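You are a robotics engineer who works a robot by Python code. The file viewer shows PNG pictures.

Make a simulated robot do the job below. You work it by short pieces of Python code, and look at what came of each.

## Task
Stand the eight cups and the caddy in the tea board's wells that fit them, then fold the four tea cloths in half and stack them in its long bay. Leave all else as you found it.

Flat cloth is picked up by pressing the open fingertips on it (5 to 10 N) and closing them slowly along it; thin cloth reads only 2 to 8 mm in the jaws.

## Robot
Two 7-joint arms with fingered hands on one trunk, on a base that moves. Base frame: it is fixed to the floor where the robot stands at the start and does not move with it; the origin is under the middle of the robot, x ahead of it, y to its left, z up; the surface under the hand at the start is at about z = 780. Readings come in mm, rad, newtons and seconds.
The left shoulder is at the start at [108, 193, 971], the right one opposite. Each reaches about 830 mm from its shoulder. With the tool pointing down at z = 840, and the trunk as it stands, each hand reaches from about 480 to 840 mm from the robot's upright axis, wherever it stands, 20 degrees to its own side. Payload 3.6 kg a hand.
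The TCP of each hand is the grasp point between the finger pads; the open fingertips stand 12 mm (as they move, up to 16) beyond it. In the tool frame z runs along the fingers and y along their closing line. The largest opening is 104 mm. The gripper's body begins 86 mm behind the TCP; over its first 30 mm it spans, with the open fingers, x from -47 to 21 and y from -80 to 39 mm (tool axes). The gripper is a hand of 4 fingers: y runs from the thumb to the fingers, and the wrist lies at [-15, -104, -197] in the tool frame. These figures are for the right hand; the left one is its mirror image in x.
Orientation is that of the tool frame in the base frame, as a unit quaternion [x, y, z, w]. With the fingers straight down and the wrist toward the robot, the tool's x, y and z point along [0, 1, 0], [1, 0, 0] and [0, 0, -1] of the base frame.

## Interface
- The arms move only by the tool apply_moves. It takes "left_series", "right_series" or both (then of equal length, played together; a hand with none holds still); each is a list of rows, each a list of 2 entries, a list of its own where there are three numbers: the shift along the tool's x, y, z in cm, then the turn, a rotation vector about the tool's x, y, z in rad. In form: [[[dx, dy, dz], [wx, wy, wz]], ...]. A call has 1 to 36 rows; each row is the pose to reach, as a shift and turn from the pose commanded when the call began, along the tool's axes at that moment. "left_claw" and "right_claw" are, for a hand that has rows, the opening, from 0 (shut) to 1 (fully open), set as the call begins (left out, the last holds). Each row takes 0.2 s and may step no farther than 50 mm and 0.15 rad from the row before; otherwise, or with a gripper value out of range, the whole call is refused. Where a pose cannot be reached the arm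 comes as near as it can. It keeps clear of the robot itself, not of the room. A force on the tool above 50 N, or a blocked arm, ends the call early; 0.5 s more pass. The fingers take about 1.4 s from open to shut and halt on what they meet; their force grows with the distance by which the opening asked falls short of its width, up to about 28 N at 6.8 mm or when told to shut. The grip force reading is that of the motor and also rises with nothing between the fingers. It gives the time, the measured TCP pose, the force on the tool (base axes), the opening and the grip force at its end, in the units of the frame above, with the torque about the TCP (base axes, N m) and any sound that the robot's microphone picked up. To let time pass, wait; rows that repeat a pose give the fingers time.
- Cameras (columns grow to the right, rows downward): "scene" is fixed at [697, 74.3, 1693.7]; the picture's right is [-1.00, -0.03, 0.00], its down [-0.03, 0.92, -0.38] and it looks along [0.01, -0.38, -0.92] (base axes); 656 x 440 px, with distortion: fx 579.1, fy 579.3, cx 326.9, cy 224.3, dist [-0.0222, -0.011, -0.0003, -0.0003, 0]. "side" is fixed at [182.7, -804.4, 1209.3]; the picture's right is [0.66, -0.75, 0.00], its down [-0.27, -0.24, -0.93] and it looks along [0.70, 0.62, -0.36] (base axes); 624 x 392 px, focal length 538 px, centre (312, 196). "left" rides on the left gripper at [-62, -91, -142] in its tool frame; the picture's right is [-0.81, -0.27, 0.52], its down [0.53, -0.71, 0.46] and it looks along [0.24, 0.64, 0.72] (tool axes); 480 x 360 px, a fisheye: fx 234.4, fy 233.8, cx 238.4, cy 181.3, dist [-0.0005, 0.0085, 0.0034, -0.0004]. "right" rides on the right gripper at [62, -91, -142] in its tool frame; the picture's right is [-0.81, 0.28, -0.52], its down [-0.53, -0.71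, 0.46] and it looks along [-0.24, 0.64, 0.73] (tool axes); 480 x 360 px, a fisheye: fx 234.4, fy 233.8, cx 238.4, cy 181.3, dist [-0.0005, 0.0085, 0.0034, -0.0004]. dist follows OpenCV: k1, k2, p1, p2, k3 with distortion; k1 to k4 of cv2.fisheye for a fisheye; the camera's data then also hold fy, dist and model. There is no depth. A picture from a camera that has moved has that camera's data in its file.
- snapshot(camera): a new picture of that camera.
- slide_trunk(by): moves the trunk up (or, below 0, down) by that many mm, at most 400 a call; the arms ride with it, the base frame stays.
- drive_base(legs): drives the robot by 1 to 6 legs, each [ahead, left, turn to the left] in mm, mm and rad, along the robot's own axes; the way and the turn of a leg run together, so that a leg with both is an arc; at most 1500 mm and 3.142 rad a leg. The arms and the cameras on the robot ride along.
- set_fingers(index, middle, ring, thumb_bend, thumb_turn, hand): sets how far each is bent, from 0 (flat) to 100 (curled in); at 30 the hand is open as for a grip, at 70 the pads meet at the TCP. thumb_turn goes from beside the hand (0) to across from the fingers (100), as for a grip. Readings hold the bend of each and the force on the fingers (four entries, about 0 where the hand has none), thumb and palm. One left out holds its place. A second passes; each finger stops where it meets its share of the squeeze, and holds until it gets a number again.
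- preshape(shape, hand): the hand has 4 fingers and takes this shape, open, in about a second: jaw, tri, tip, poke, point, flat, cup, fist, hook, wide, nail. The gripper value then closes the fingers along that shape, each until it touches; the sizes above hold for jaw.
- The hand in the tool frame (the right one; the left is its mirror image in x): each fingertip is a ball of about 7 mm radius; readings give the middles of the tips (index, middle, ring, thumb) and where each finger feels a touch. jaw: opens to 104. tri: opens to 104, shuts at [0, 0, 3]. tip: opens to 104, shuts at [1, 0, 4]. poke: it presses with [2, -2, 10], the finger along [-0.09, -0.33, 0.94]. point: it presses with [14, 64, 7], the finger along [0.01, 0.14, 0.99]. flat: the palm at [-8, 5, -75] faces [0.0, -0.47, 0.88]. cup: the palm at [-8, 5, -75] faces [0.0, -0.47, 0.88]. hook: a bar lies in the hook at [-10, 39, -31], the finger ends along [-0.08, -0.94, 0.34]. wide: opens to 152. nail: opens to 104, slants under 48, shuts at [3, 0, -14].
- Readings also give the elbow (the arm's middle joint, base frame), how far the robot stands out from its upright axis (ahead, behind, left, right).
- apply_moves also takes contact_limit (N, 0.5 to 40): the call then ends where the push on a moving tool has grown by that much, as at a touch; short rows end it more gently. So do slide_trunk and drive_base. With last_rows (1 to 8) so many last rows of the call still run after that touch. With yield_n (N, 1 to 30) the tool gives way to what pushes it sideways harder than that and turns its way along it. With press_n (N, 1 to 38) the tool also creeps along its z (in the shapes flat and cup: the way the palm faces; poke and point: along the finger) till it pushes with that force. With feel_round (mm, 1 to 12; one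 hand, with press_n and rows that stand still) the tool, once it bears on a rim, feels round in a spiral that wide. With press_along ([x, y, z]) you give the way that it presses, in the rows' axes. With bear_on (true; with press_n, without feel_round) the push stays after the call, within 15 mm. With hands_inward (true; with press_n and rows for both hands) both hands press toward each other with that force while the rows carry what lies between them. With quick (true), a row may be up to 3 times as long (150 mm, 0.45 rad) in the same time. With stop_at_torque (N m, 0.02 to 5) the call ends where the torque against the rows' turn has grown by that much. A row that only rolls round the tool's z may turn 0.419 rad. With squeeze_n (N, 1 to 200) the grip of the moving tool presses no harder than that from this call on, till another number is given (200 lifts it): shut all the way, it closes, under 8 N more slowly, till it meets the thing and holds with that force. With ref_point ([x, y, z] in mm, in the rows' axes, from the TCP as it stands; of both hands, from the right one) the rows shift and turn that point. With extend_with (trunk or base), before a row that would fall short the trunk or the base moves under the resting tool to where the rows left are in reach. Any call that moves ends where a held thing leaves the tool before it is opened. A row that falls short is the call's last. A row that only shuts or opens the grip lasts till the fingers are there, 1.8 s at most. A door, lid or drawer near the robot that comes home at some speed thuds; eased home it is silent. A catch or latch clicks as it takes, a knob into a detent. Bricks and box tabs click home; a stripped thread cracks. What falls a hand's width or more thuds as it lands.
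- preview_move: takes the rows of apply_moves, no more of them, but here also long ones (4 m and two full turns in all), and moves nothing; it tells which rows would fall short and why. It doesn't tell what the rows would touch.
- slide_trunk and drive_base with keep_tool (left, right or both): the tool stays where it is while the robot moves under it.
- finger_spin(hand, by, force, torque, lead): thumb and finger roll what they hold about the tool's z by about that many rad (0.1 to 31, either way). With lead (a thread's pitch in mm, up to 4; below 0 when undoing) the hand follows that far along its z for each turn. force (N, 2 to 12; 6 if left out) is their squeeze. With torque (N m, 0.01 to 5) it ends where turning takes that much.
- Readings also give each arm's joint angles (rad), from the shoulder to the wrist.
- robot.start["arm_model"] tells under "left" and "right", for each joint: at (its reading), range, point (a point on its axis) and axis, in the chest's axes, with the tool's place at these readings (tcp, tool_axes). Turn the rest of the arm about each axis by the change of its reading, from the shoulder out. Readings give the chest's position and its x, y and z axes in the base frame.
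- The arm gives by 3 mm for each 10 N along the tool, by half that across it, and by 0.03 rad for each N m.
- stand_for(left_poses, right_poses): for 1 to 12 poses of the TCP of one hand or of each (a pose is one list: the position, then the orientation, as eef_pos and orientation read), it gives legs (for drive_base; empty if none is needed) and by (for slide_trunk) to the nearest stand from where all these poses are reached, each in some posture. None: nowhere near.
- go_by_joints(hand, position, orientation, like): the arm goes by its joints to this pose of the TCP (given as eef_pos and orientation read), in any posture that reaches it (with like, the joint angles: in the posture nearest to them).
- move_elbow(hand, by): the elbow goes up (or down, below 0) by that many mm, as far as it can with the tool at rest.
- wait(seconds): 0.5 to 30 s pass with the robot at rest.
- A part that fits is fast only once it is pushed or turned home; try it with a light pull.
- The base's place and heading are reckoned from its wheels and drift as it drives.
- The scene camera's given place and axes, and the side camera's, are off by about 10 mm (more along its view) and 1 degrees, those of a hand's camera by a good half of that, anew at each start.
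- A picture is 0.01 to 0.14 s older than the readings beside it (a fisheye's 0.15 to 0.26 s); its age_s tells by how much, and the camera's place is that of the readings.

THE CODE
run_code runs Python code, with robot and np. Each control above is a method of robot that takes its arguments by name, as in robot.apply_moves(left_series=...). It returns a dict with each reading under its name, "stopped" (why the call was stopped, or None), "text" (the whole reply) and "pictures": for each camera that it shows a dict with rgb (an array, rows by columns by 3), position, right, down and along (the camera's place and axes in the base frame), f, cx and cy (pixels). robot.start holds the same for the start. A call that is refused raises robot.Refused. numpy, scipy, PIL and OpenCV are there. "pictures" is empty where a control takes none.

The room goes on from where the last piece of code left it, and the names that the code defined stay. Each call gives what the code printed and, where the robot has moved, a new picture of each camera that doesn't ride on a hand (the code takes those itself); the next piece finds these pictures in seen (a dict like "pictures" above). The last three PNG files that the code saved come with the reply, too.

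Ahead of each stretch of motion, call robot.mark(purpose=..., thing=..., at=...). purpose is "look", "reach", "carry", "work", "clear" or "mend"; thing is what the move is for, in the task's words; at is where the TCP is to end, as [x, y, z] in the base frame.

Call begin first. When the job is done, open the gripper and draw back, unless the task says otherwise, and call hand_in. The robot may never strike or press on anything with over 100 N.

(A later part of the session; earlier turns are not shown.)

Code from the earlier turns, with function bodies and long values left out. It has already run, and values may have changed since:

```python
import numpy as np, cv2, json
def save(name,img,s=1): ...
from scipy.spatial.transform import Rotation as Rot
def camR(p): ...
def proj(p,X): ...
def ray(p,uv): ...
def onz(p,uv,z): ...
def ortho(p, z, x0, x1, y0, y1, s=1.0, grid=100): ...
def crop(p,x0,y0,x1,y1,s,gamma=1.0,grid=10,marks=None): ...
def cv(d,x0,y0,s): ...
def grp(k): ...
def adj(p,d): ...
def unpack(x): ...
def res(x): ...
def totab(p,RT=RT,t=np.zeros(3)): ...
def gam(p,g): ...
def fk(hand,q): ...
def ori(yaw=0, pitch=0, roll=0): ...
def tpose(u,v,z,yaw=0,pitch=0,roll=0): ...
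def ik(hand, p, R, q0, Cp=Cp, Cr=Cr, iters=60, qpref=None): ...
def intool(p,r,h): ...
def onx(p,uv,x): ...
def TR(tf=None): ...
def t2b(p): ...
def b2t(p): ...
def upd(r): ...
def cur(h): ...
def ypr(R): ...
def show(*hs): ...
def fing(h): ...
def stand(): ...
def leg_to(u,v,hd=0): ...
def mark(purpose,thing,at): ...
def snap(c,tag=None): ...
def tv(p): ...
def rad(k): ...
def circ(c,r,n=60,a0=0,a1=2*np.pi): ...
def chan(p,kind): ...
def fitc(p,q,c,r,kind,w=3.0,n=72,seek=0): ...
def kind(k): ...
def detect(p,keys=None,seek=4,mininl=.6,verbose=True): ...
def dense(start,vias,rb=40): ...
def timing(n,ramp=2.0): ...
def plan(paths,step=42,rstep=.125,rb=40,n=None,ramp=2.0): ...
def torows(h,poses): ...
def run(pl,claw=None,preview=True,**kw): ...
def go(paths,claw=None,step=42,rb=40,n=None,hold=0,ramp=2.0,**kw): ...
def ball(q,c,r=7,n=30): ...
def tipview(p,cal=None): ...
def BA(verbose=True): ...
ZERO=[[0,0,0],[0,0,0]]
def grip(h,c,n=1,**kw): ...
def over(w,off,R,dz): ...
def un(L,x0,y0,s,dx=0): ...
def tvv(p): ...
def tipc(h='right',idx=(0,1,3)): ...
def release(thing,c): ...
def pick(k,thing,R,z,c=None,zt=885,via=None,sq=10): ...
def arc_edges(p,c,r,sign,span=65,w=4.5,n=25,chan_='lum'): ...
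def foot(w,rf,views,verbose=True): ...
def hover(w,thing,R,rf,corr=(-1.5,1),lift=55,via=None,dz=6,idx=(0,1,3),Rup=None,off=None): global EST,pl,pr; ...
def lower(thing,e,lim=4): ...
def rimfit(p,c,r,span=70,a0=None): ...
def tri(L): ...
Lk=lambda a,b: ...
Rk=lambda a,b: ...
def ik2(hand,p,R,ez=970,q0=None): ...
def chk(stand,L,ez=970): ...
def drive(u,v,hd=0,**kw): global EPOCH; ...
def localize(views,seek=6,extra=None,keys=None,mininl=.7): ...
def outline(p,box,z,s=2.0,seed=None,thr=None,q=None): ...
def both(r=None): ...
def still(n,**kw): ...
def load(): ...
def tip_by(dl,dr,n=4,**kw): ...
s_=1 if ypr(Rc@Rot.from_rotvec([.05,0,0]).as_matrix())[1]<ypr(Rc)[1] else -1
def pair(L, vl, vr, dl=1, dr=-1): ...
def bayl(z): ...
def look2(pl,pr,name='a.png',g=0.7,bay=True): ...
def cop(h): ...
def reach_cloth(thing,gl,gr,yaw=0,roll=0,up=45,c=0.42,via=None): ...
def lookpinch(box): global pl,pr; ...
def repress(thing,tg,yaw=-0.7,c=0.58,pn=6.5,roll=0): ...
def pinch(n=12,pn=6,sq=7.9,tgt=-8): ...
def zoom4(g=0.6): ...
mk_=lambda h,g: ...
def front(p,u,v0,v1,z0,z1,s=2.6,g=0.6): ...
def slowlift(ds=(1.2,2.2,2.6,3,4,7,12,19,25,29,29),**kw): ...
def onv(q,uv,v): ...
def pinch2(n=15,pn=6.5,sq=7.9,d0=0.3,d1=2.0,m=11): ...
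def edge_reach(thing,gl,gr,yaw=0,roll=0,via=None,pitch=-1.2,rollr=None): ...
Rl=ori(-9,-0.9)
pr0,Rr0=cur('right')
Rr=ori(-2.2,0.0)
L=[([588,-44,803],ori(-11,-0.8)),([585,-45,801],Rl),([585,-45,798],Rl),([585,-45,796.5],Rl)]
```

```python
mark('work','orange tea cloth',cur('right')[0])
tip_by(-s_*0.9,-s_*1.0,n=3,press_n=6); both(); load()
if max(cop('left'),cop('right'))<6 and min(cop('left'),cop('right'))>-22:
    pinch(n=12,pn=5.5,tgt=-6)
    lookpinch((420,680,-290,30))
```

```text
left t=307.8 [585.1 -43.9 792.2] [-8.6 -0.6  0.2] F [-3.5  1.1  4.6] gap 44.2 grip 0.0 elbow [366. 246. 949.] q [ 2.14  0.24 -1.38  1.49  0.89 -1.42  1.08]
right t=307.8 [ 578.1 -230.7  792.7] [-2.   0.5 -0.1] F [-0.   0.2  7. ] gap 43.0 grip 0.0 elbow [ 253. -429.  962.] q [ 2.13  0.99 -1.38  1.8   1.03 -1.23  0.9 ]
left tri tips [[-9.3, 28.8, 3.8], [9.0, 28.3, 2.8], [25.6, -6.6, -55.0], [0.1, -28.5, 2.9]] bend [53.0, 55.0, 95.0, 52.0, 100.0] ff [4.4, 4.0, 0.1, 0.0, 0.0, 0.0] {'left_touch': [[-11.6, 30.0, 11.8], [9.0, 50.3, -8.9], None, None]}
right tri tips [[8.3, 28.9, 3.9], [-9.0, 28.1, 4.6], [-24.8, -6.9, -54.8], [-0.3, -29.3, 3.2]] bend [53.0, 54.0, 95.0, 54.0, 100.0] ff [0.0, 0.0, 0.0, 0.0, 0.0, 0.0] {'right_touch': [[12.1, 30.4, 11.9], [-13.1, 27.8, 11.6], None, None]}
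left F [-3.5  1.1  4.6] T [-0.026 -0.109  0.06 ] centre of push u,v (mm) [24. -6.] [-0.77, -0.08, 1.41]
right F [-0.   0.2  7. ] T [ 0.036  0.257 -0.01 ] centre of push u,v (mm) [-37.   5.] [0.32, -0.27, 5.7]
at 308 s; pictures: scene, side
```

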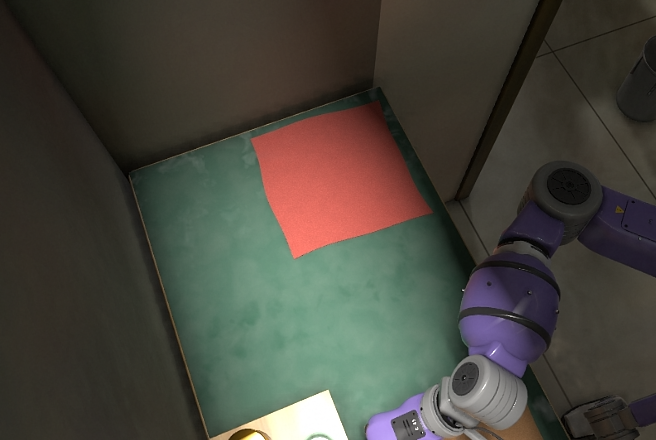

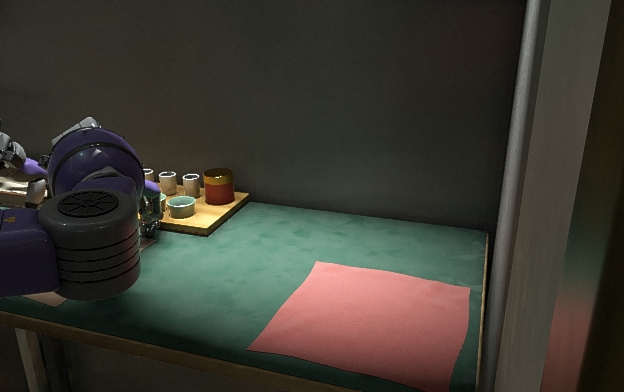

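```python
def pinch3(dl,dr,n=12,pn=5.5,sq=7.9,extra=0.5,shift=None):
    pl_={}
    for h,d in(('left',dl),('right',dr)):
        p0,Rc=cur(h); sh=np.array((shift or {}).get(h,[0,0,0]),float)
        pl_[h]=[(p0+sh*min(1,(i+1)/2),Rc@Rot.from_rotvec([s_*np.radians(d+extra*min(1,i/8)),0,0]).as_matrix()) for i in range(n)]
    run(pl_,preview=False,press_n=pn,claw={'left':0,'right':0},squeeze_n=sq); both(); load()
pinch3(-0.55,0.5,shift={'left':[-1.5,0,0]})
lookpinch((420,680,-290,30))
```

```text
left t=310.7 [584.5 -44.2 792.5] [-8.6 -0.8  0.3] F [ 0.1 -0.7  5.2] gap 0.0 grip 8.1 elbow [366. 247. 949.] q [ 2.13  0.24 -1.38  1.49  0.89 -1.42  1.08]
right t=310.7 [ 577.6 -230.4  792.1] [-1.8 -0.3 -0.1] F [-1.9 -0.1  5.5] gap 0.0 grip 7.5 elbow [ 253. -427.  962.] q [ 2.13  0.98 -1.38  1.79  1.04 -1.24  0.89]
left tri tips [[-9.3, 1.6, 3.8], [9.0, 3.1, 3.5], [24.6, -7.1, -62.9], [-0.4, -12.6, 3.1]] bend [71.0, 71.0, 100.0, 67.0, 100.0] ff [0.0, 0.1, 0.0, 0.0, 0.0, 0.1] {'left_touch': [[-11.6, 30.0, 11.8], [9.0, 50.3, -8.9], None, None]}
right tri tips [[8.3, -3.1, 1.9], [-8.4, -2.9, 3.0], [-24.8, -5.9, -64.4], [0.0, -15.0, 2.8]] bend [72.0, 73.0, 100.0, 64.0, 100.0] ff [0.1, 0.1, 0.0, 0.0, 0.1, 0.0] {'right_touch': [[12.1, 30.4, 11.9], [-13.1, 27.8, 11.6], None, None]}
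left F [ 0.1 -0.7  5.2] T [0.002 0.054 0.01 ] centre of push u,v (mm) [-10.   0.] [1.2, -0.63, 4.33]
right F [-1.9 -0.1  5.5] T [0.01  0.148 0.01 ] centre of push u,v (mm) [-27.   2.] [-1.63, -0.63, 5.47]
at 311 s; pictures: scene, side, a.png, b.png
```

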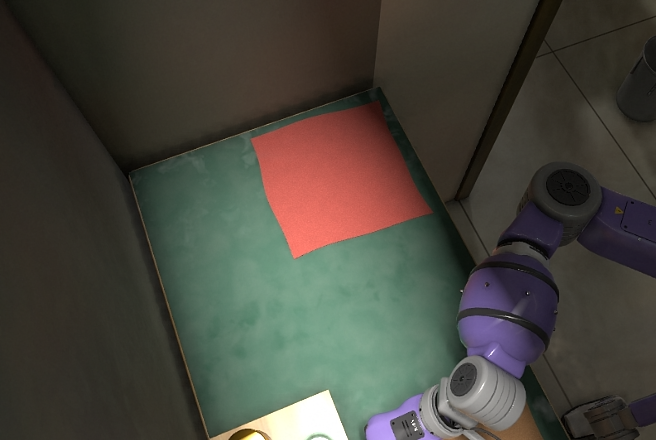

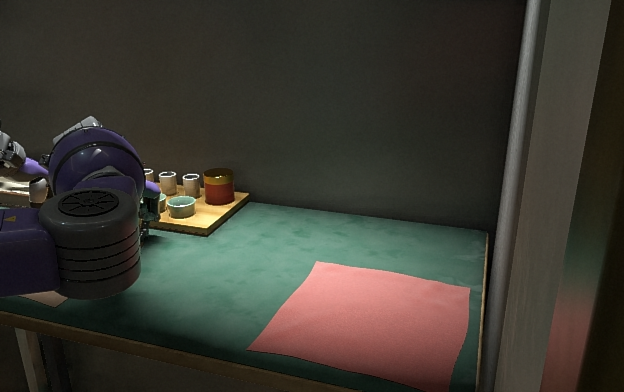

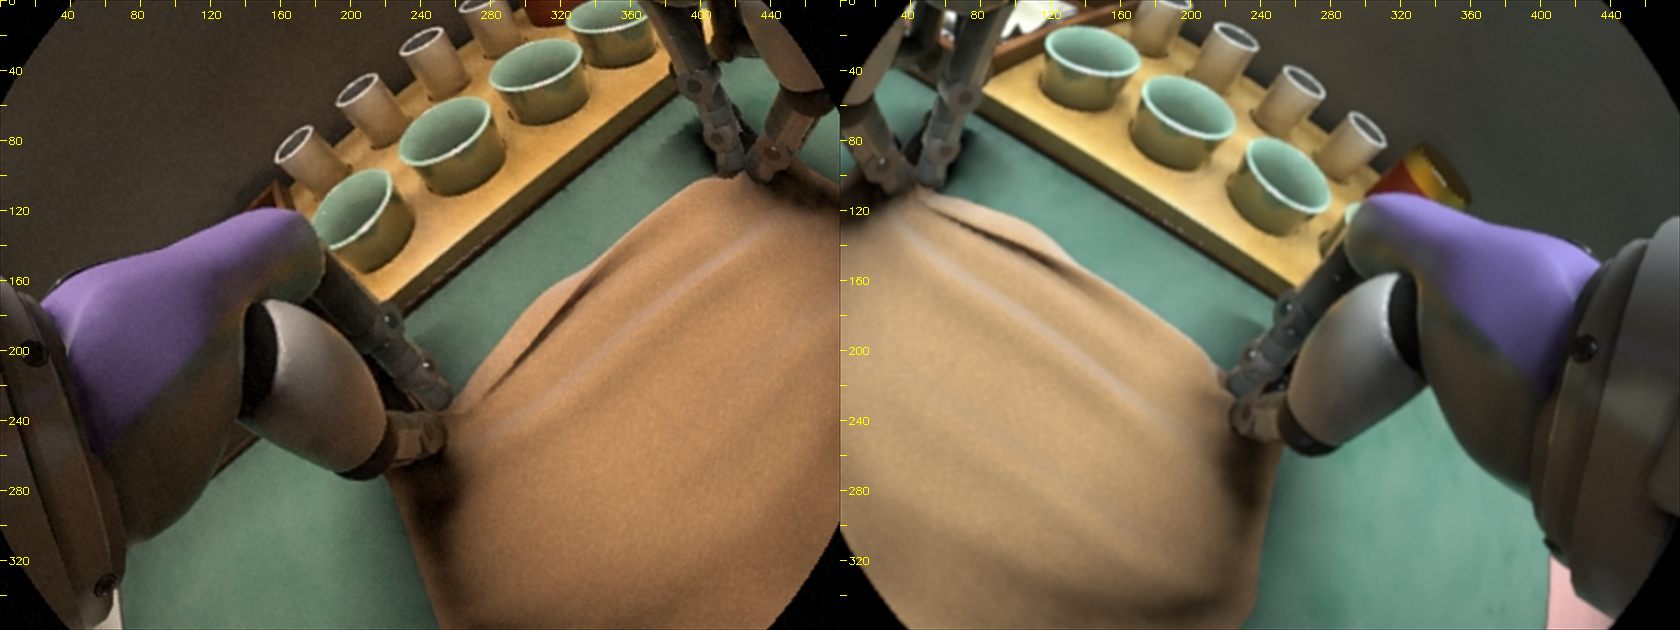

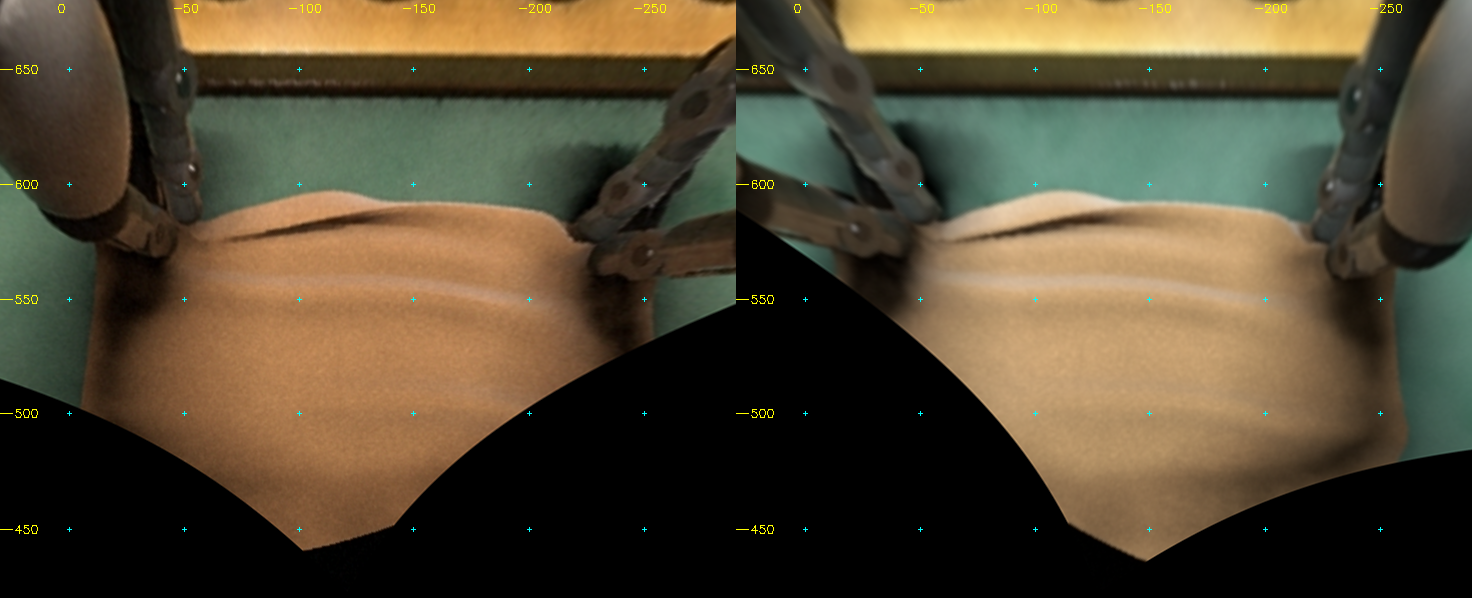

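```python
mark('carry','orange tea cloth',cur('right')[0]+[0,0,29])
slowlift(ds=(1.2,2.2,2.6,3,4,7,12,19,26,32,35))
lookpinch((420,680,-290,30))
```

```text
STOPPED: stopped in row 10 (right hand): the held thing left the tool; the commanded pose is now the measured one
left t=313.3 [584.4 -43.1 809. ] [-8.6 -1.   0.2] F [ 0.2 -0.2  0.3] gap 0.0 grip 8.2 elbow [367. 245. 957.] q [ 2.16  0.23 -1.35  1.49  0.91 -1.45  1.07]
right t=313.3 [ 578.3 -231.8  808.2] [-1.8 -0.3  0. ] F [ 0.3 -0.1  0.3] gap 0.2 grip 8.2 elbow [ 254. -428.  967.] q [ 2.15  0.98 -1.36  1.79  1.07 -1.28  0.87]
left tri tips [[-9.1, -0.4, 2.9], [8.5, 2.7, 2.9], [24.8, -5.0, -65.5], [-0.7, -11.1, 2.6]] bend [71.0, 71.0, 100.0, 68.0, 100.0] ff [0.0, 0.1, 0.1, 0.0, 0.0, 0.1] {'left_touch': [[-11.6, 30.0, 11.8], [9.0, 50.3, -8.9], None, None]}
right tri tips [[6.6, -1.3, 2.1], [-8.3, -2.9, 1.4], [-25.2, -4.6, -66.1], [-0.3, -10.4, 0.6]] bend [71.0, 73.0, 100.0, 65.0, 100.0] ff [0.0, 0.1, 0.0, 0.0, 0.0, 0.0] {'right_touch': [[12.1, 30.4, 11.9], [-13.1, 27.8, 11.6], None, None]}
at 313 s; pictures: scene, side, a.png, b.png
```

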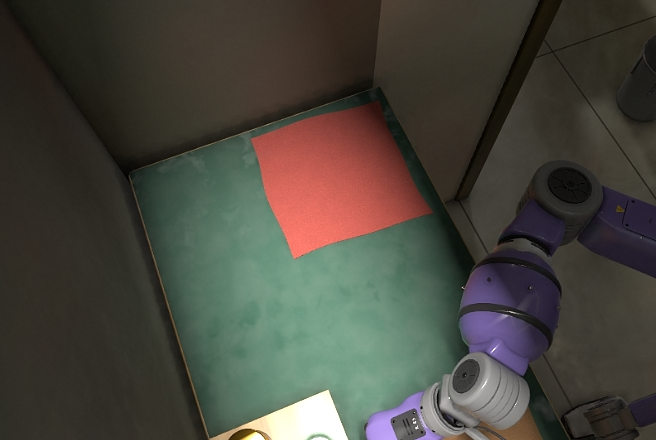

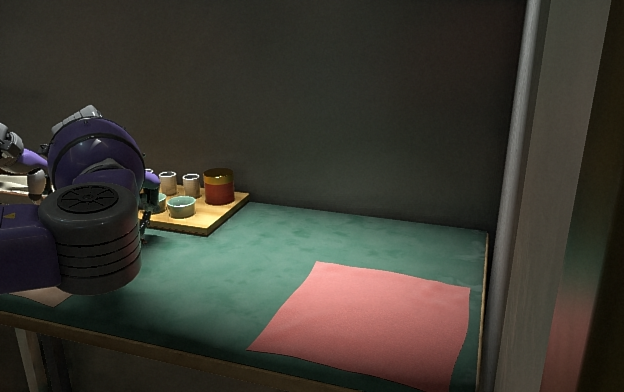

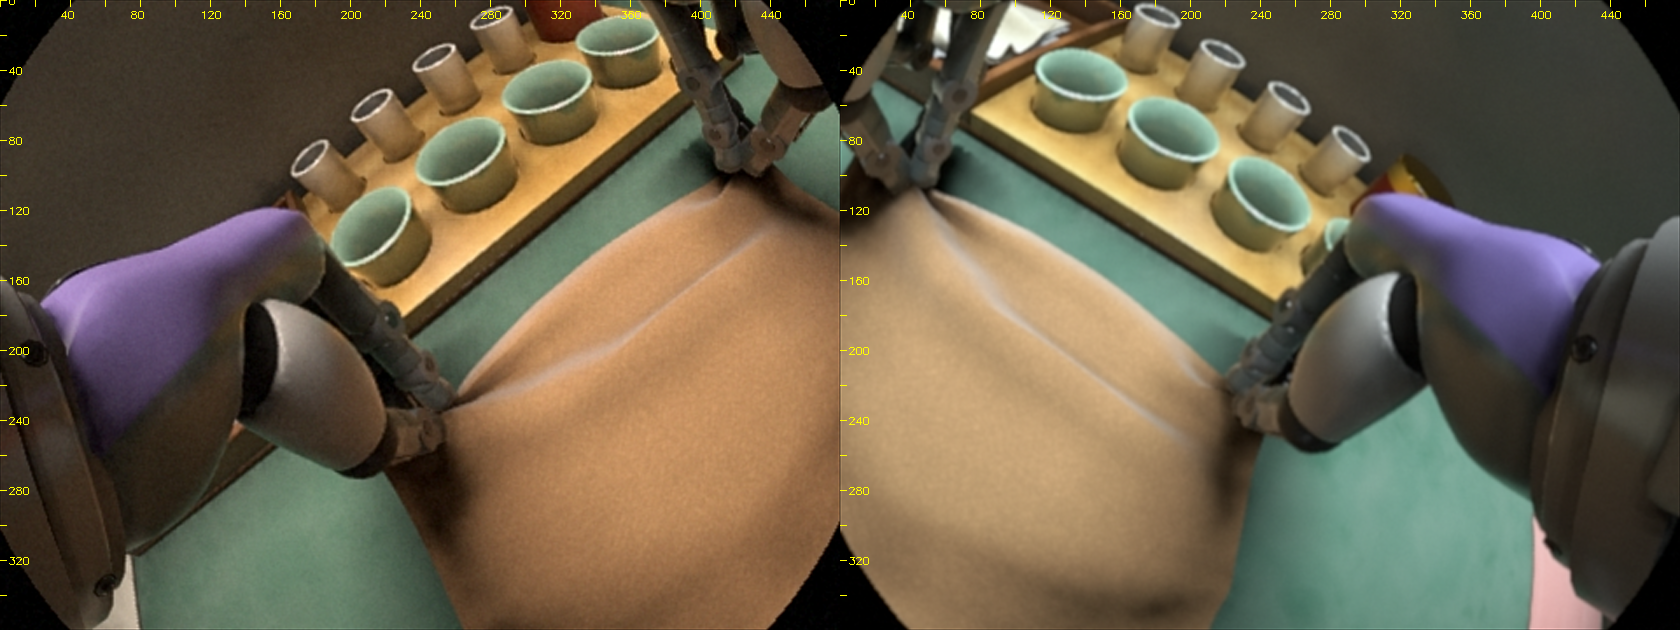

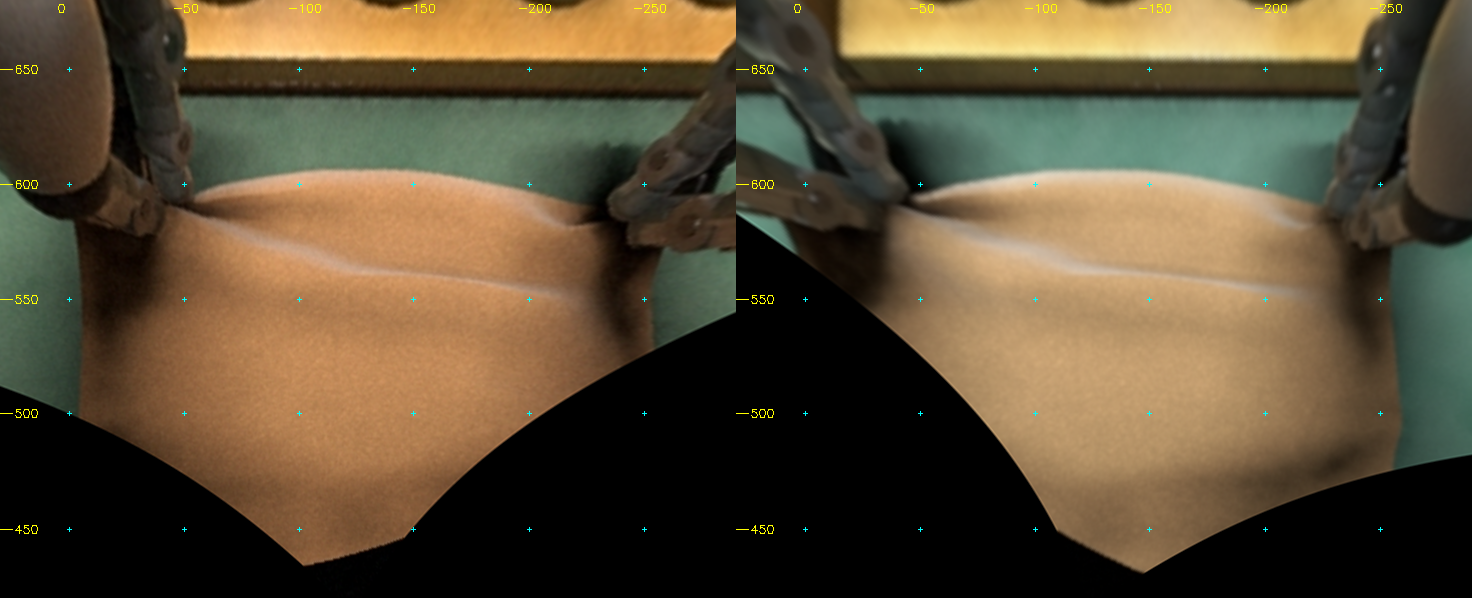

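```python
pr=snap('right','pinch'); pl=snap('left','pinch')
save('a.png',np.hstack([crop(pr,170,180,280,290,7.5,0.6,10),crop(pl,370,55,480,165,7.5,0.6,10)]))
s=snap('side','x'); save('c.png',crop(s,110,200,190,270,10,0.6,10))
```

```text
at 313 s; pictures: a.png, c.png
```

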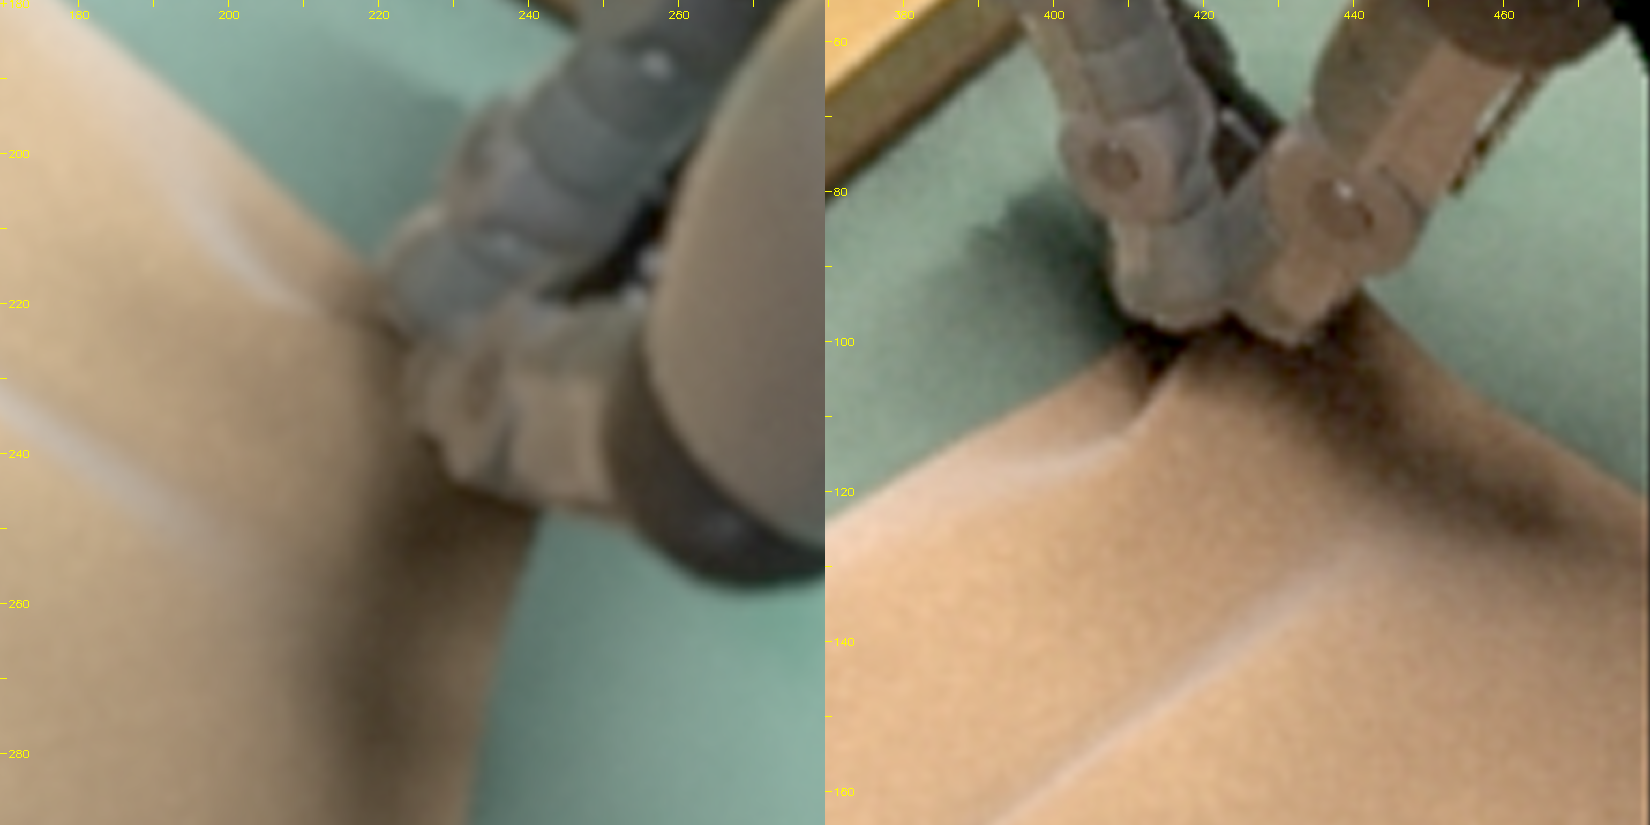

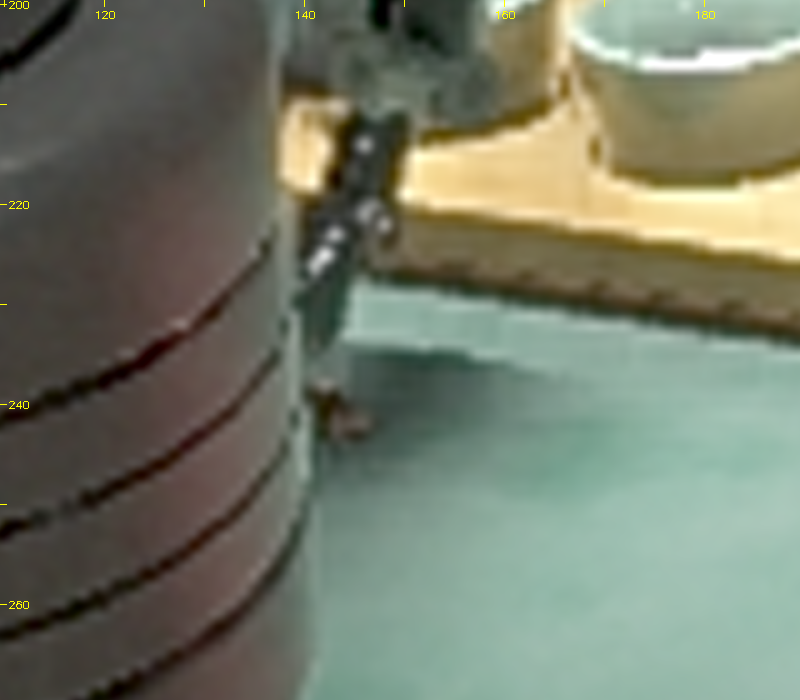

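```python
mark('mend','orange tea cloth',[563,-231,792])
Rr=ori(-2,-0.5)
L=[[576,-231.5,812],[571,-231,814],[566,-231,811],[563.5,-231,804],[563,-231,798],[563,-231,795]]
run({'right':[(np.array(p,float),Rr) for p in L]},claw={'right':.42},squeeze_n=14)
upd(robot.apply_moves(right_series=[ZERO]*4,press_n=6)); both(); load()
lookpinch((420,680,-290,30))
```

```text
left t=317.1 [584.2 -42.9 809. ] [-8.6 -0.8  0.2] F [0.1 0.2 0.1] gap 0.0 grip 8.1 elbow [367. 246. 957.] q [ 2.16  0.23 -1.35  1.49  0.91 -1.45  1.07]
right t=317.1 [ 562.1 -231.   792.1] [-2.  -0.3  0. ] F [-0.3 -0.3  5.5] gap 44.2 grip 0.1 elbow [ 245. -435.  959.] q [ 2.11  1.02 -1.36  1.86  1.03 -1.27  0.92]
left tri tips [[-7.0, -0.5, 3.0], [9.0, 3.0, 3.2], [24.8, -5.0, -65.5], [-1.2, -9.7, 2.8]] bend [71.0, 71.0, 100.0, 68.0, 100.0] ff [0.0, 0.0, 0.0, 0.0, 0.0, 0.0] {'left_touch': [[-11.6, 30.0, 11.8], [9.0, 50.3, -8.9], None, None]}
right tri tips [[9.0, 28.8, 4.2], [-8.7, 28.4, 3.8], [-25.0, -7.2, -54.7], [0.5, -31.1, 3.1]] bend [53.0, 53.0, 95.0, 53.0, 100.0] ff [0.3, 0.4, 0.1, 0.0, 0.1, 0.0] {'right_touch': [None, [-12.7, 28.8, 11.8], None, None]}
left F [0.1 0.2 0.1] T [-0.014  0.017 -0.02 ] centre of push u,v (mm) [-34. -29.] [0.03, 0.09, 0.15]
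right F [-0.3 -0.3  5.5] T [0.005 0.161 0.   ] centre of push u,v (mm) [-29.   1.] [0.14, -0.08, 4.09]
at 317 s; pictures: scene, side, a.png, b.png
```

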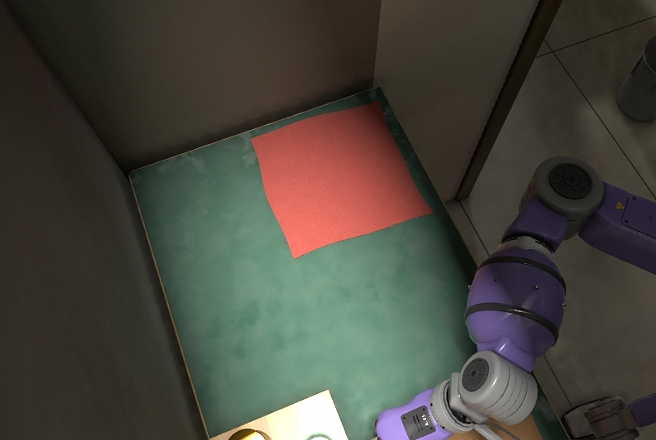

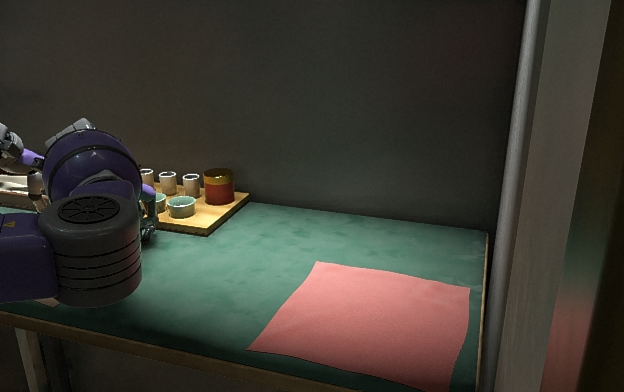

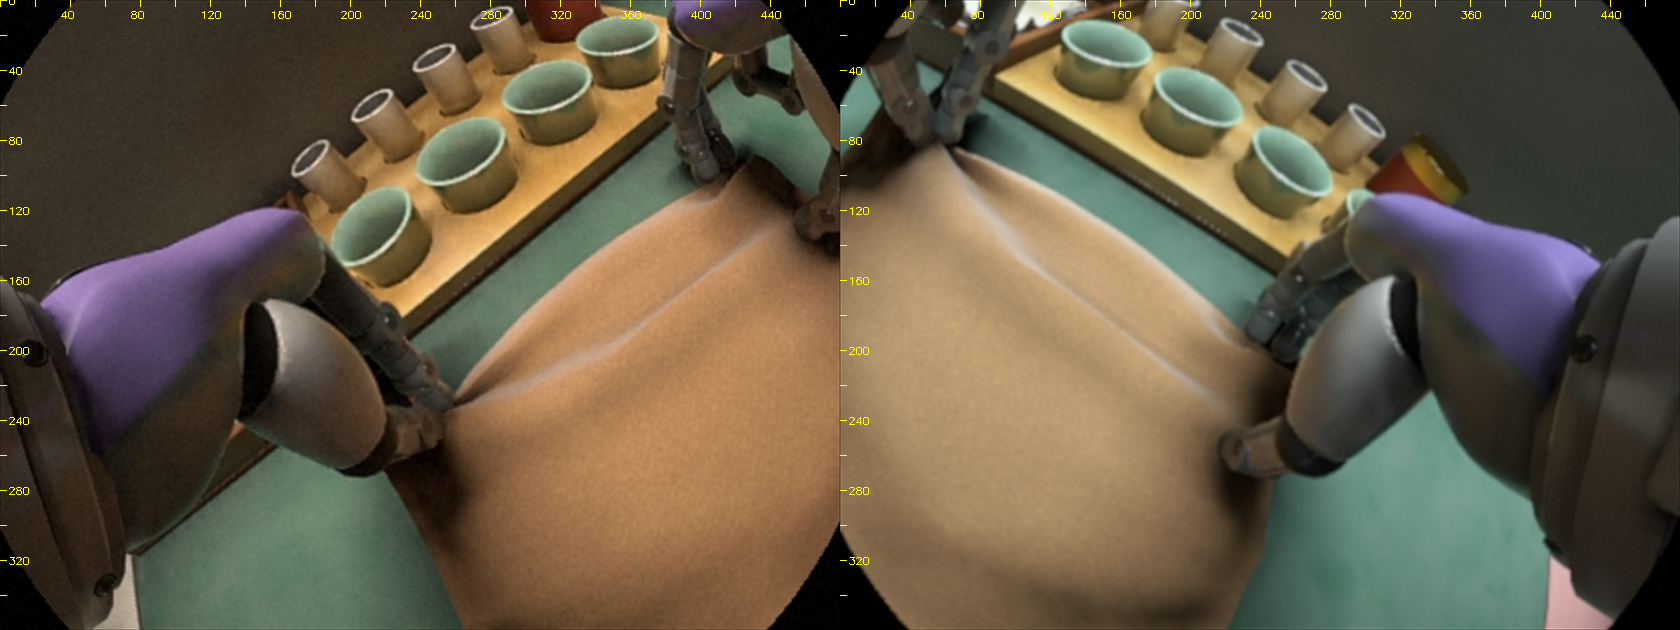

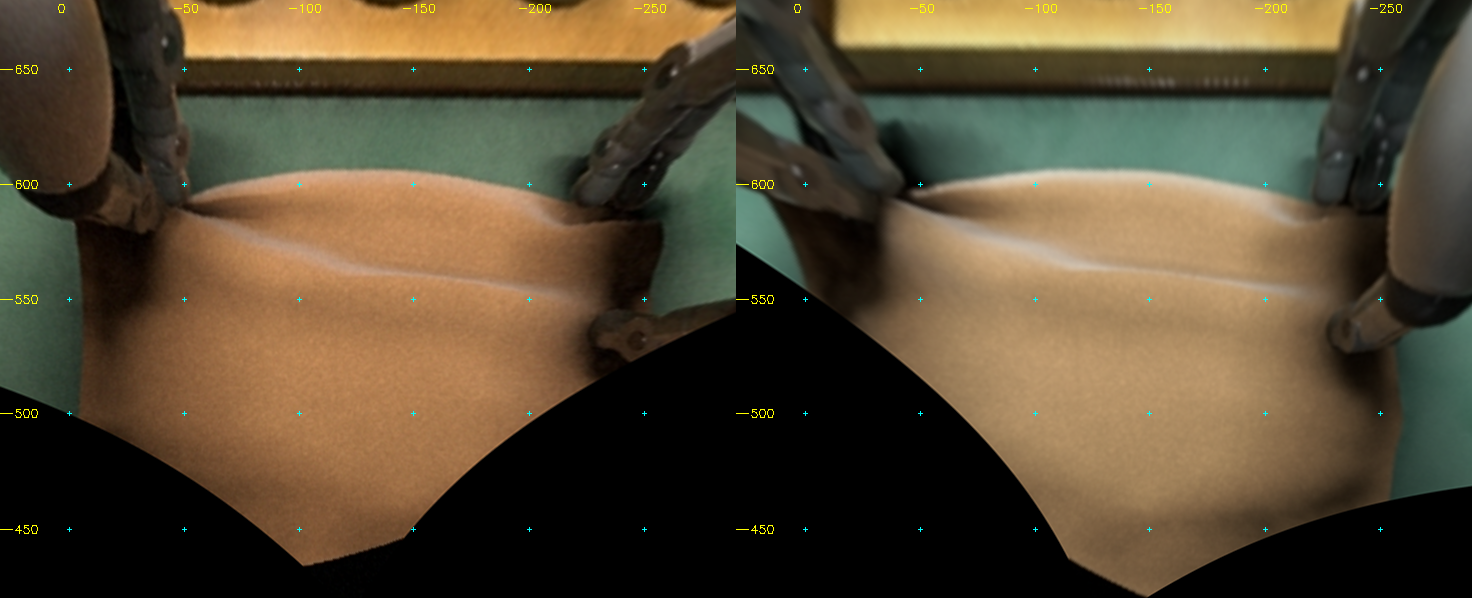

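```python
def pinch1(h,d,n=12,pn=5.5,sq=7.9,extra=1.0):
    p0,Rc=cur(h)
    run({h:[(p0,Rc@Rot.from_rotvec([s_*np.radians(d+extra*min(1,i/8)),0,0]).as_matrix()) for i in range(n)]},preview=False,press_n=pn,claw={h:0},squeeze_n=sq); both(); load()
mark('work','orange tea cloth',cur('right')[0])
pinch1('right',0.6)
lookpinch((420,680,-290,30))
```

```text
left t=320.0 [584.3 -42.9 809.1] [-8.6 -0.8  0.2] F [0.  0.1 0.4] gap 0.0 grip 6.6 elbow [367. 246. 957.] q [ 2.16  0.23 -1.35  1.49  0.91 -1.45  1.07]
right t=320.0 [ 562.6 -231.   793.3] [-2.1 -1.9  0.1] F [1.7 0.2 4.4] gap 0.0 grip 7.4 elbow [ 248. -432.  961.] q [ 2.12  1.   -1.35  1.83  1.06 -1.29  0.9 ]
left tri tips [[-7.0, -0.5, 3.0], [9.0, 3.0, 3.2], [24.8, -5.0, -65.5], [-1.2, -9.7, 2.8]] bend [71.0, 71.0, 100.0, 68.0, 100.0] ff [0.1, 0.0, 0.0, 0.0, 0.0, 0.0] {'left_touch': [[-11.6, 30.0, 11.8], [9.0, 50.3, -8.9], None, None]}
right tri tips [[9.6, 5.8, 5.2], [-9.8, 6.2, 3.9], [-25.4, -7.4, -59.1], [1.2, -5.4, 2.9]] bend [69.0, 70.0, 97.0, 70.0, 100.0] ff [0.1, 0.1, 0.0, 0.1, 0.1, 0.1] {'right_touch': [None, [-12.7, 28.8, 11.8], None, None]}
left F [0.  0.1 0.4] T [-0.02  0.03 -0.01] centre of push u,v (mm) [-61. -39.] [0.12, 0.03, 0.11]
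right F [1.7 0.2 4.4] T [ 0.017  0.014 -0.04 ] centre of push u,v (mm) [-3.  4.] [1.64, 0.42, 5.65]
at 320 s; pictures: scene, side, a.png, b.png
```

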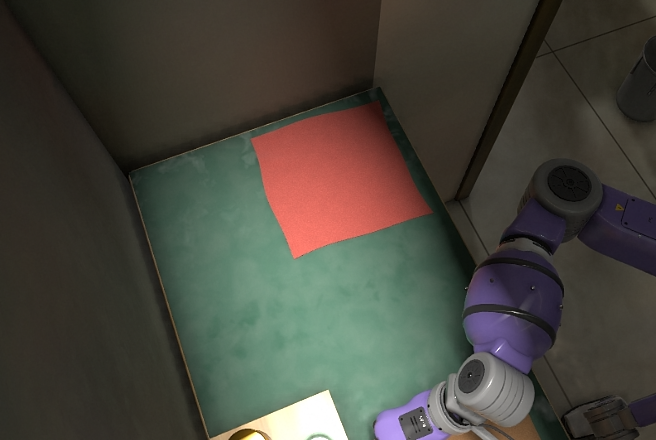

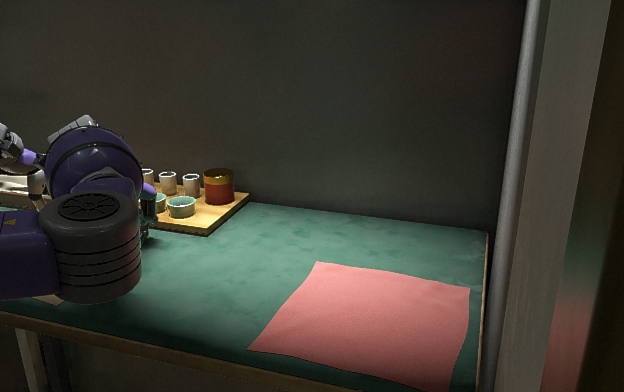

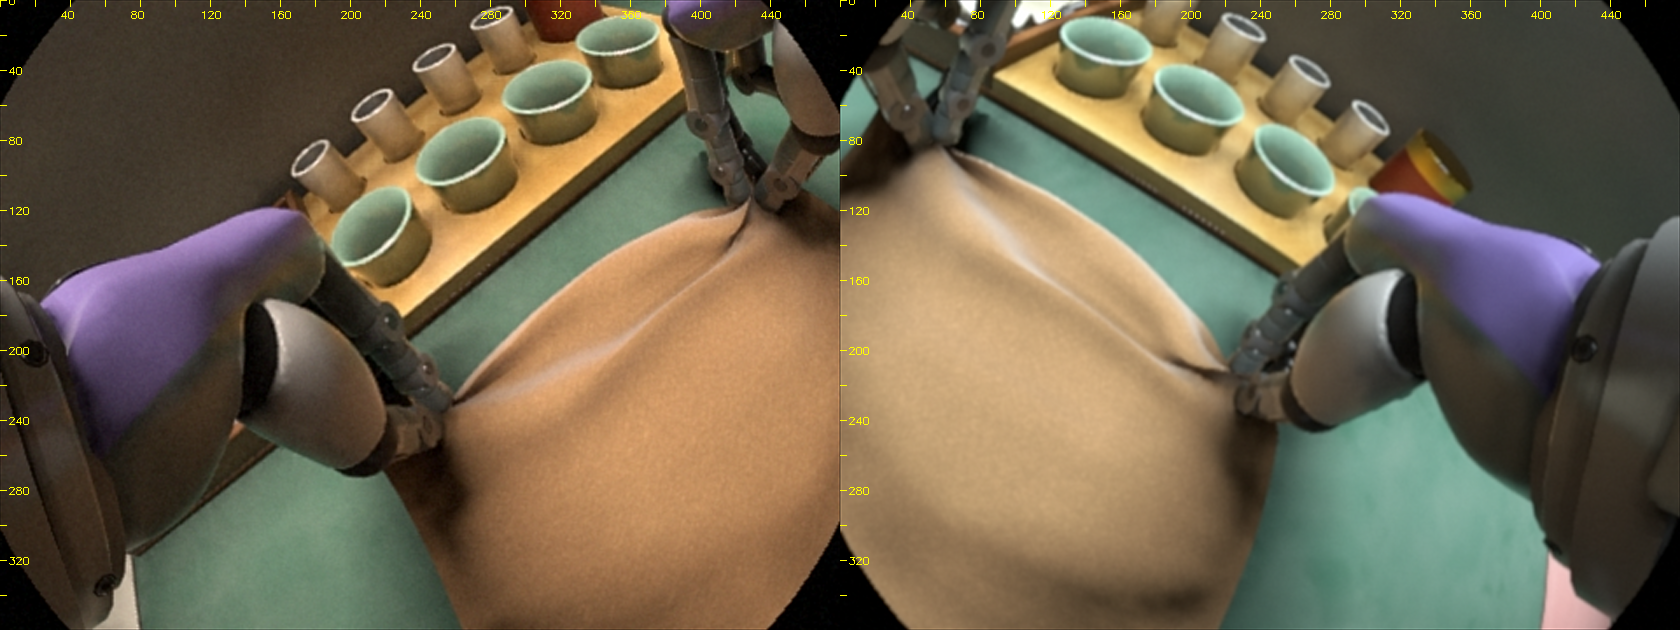

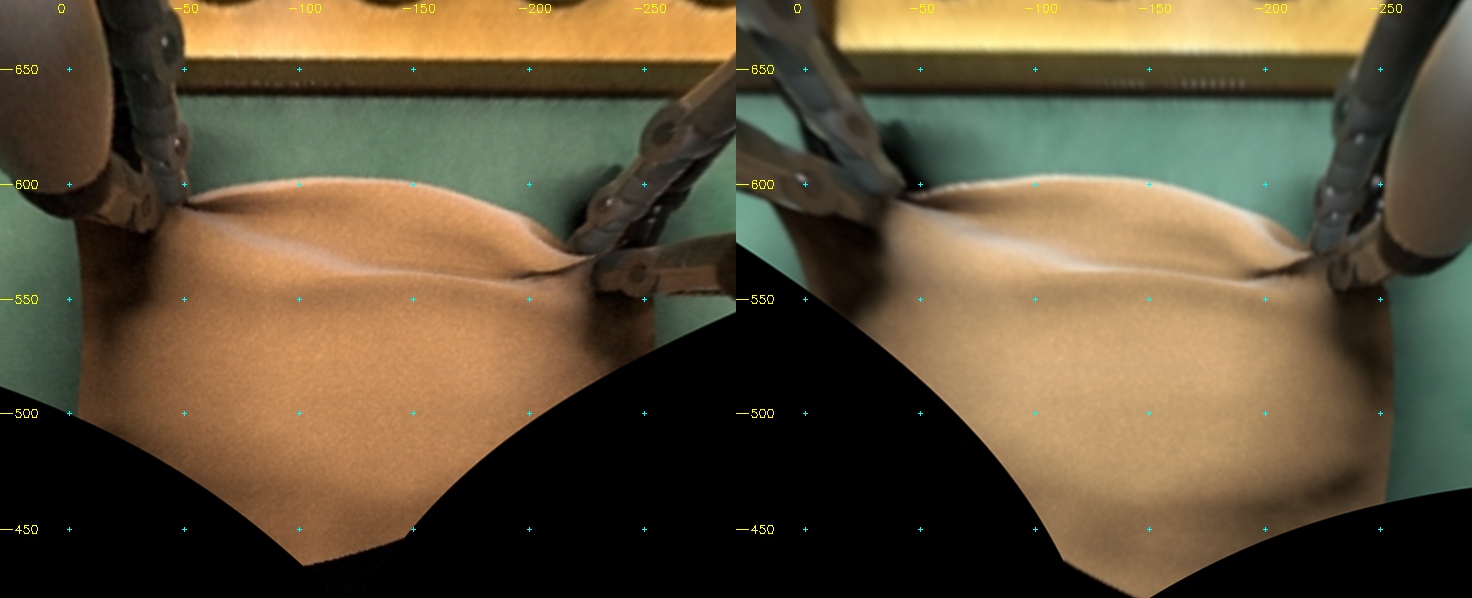

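```python
mark('carry','orange tea cloth',cur('right')[0]+[0,0,45])
P={h:cur(h) for h in('left','right')}
ds=np.array([1.2,2.2,2.6,3,4,7,12,19,28,37,44,47])
run({'right':[(P['right'][0]+[0,0,d],P['right'][1]) for d in ds],'left':[(P['left'][0]+[-d*0.2,-d*0.03,max(0,d-14)],P['left'][1]) for d in ds]},preview=False); both()
lookpinch((420,680,-290,30))
```

```text
left t=322.8 [574.6 -44.6 842. ] [-8.6 -0.8  0.2] F [ 0.1 -0.2  0. ] gap 0.0 grip 8.0 elbow [368. 245. 972.] q [ 2.2   0.23 -1.31  1.52  0.95 -1.52  1.07]
right t=322.8 [ 561.2 -230.9  837.5] [-2.1 -2.2  0.1] F [-0.1 -0.2  0. ] gap 0.0 grip 8.1 elbow [ 253. -429.  975.] q [ 2.19  0.99 -1.3   1.82  1.13 -1.39  0.86]
left tri tips [[-7.0, -0.5, 3.0], [9.0, 3.0, 3.2], [24.8, -5.0, -65.5], [-1.2, -9.7, 2.8]] bend [71.0, 71.0, 100.0, 68.0, 100.0] ff [0.0, 0.0, 0.0, 0.1, 0.0, 0.1] {'left_touch': [[-11.6, 30.0, 11.8], [9.0, 50.3, -8.9], None, None]}
right tri tips [[9.6, 5.8, 5.2], [-9.8, 6.2, 3.9], [-25.1, -4.3, -66.3], [1.2, -5.4, 2.9]] bend [69.0, 70.0, 100.0, 70.0, 100.0] ff [0.1, 0.0, 0.1, 0.0, 0.0, 0.1] {'right_touch': [None, [-12.7, 28.8, 11.8], None, None]}
at 324 s; pictures: scene, side, a.png, b.png
```

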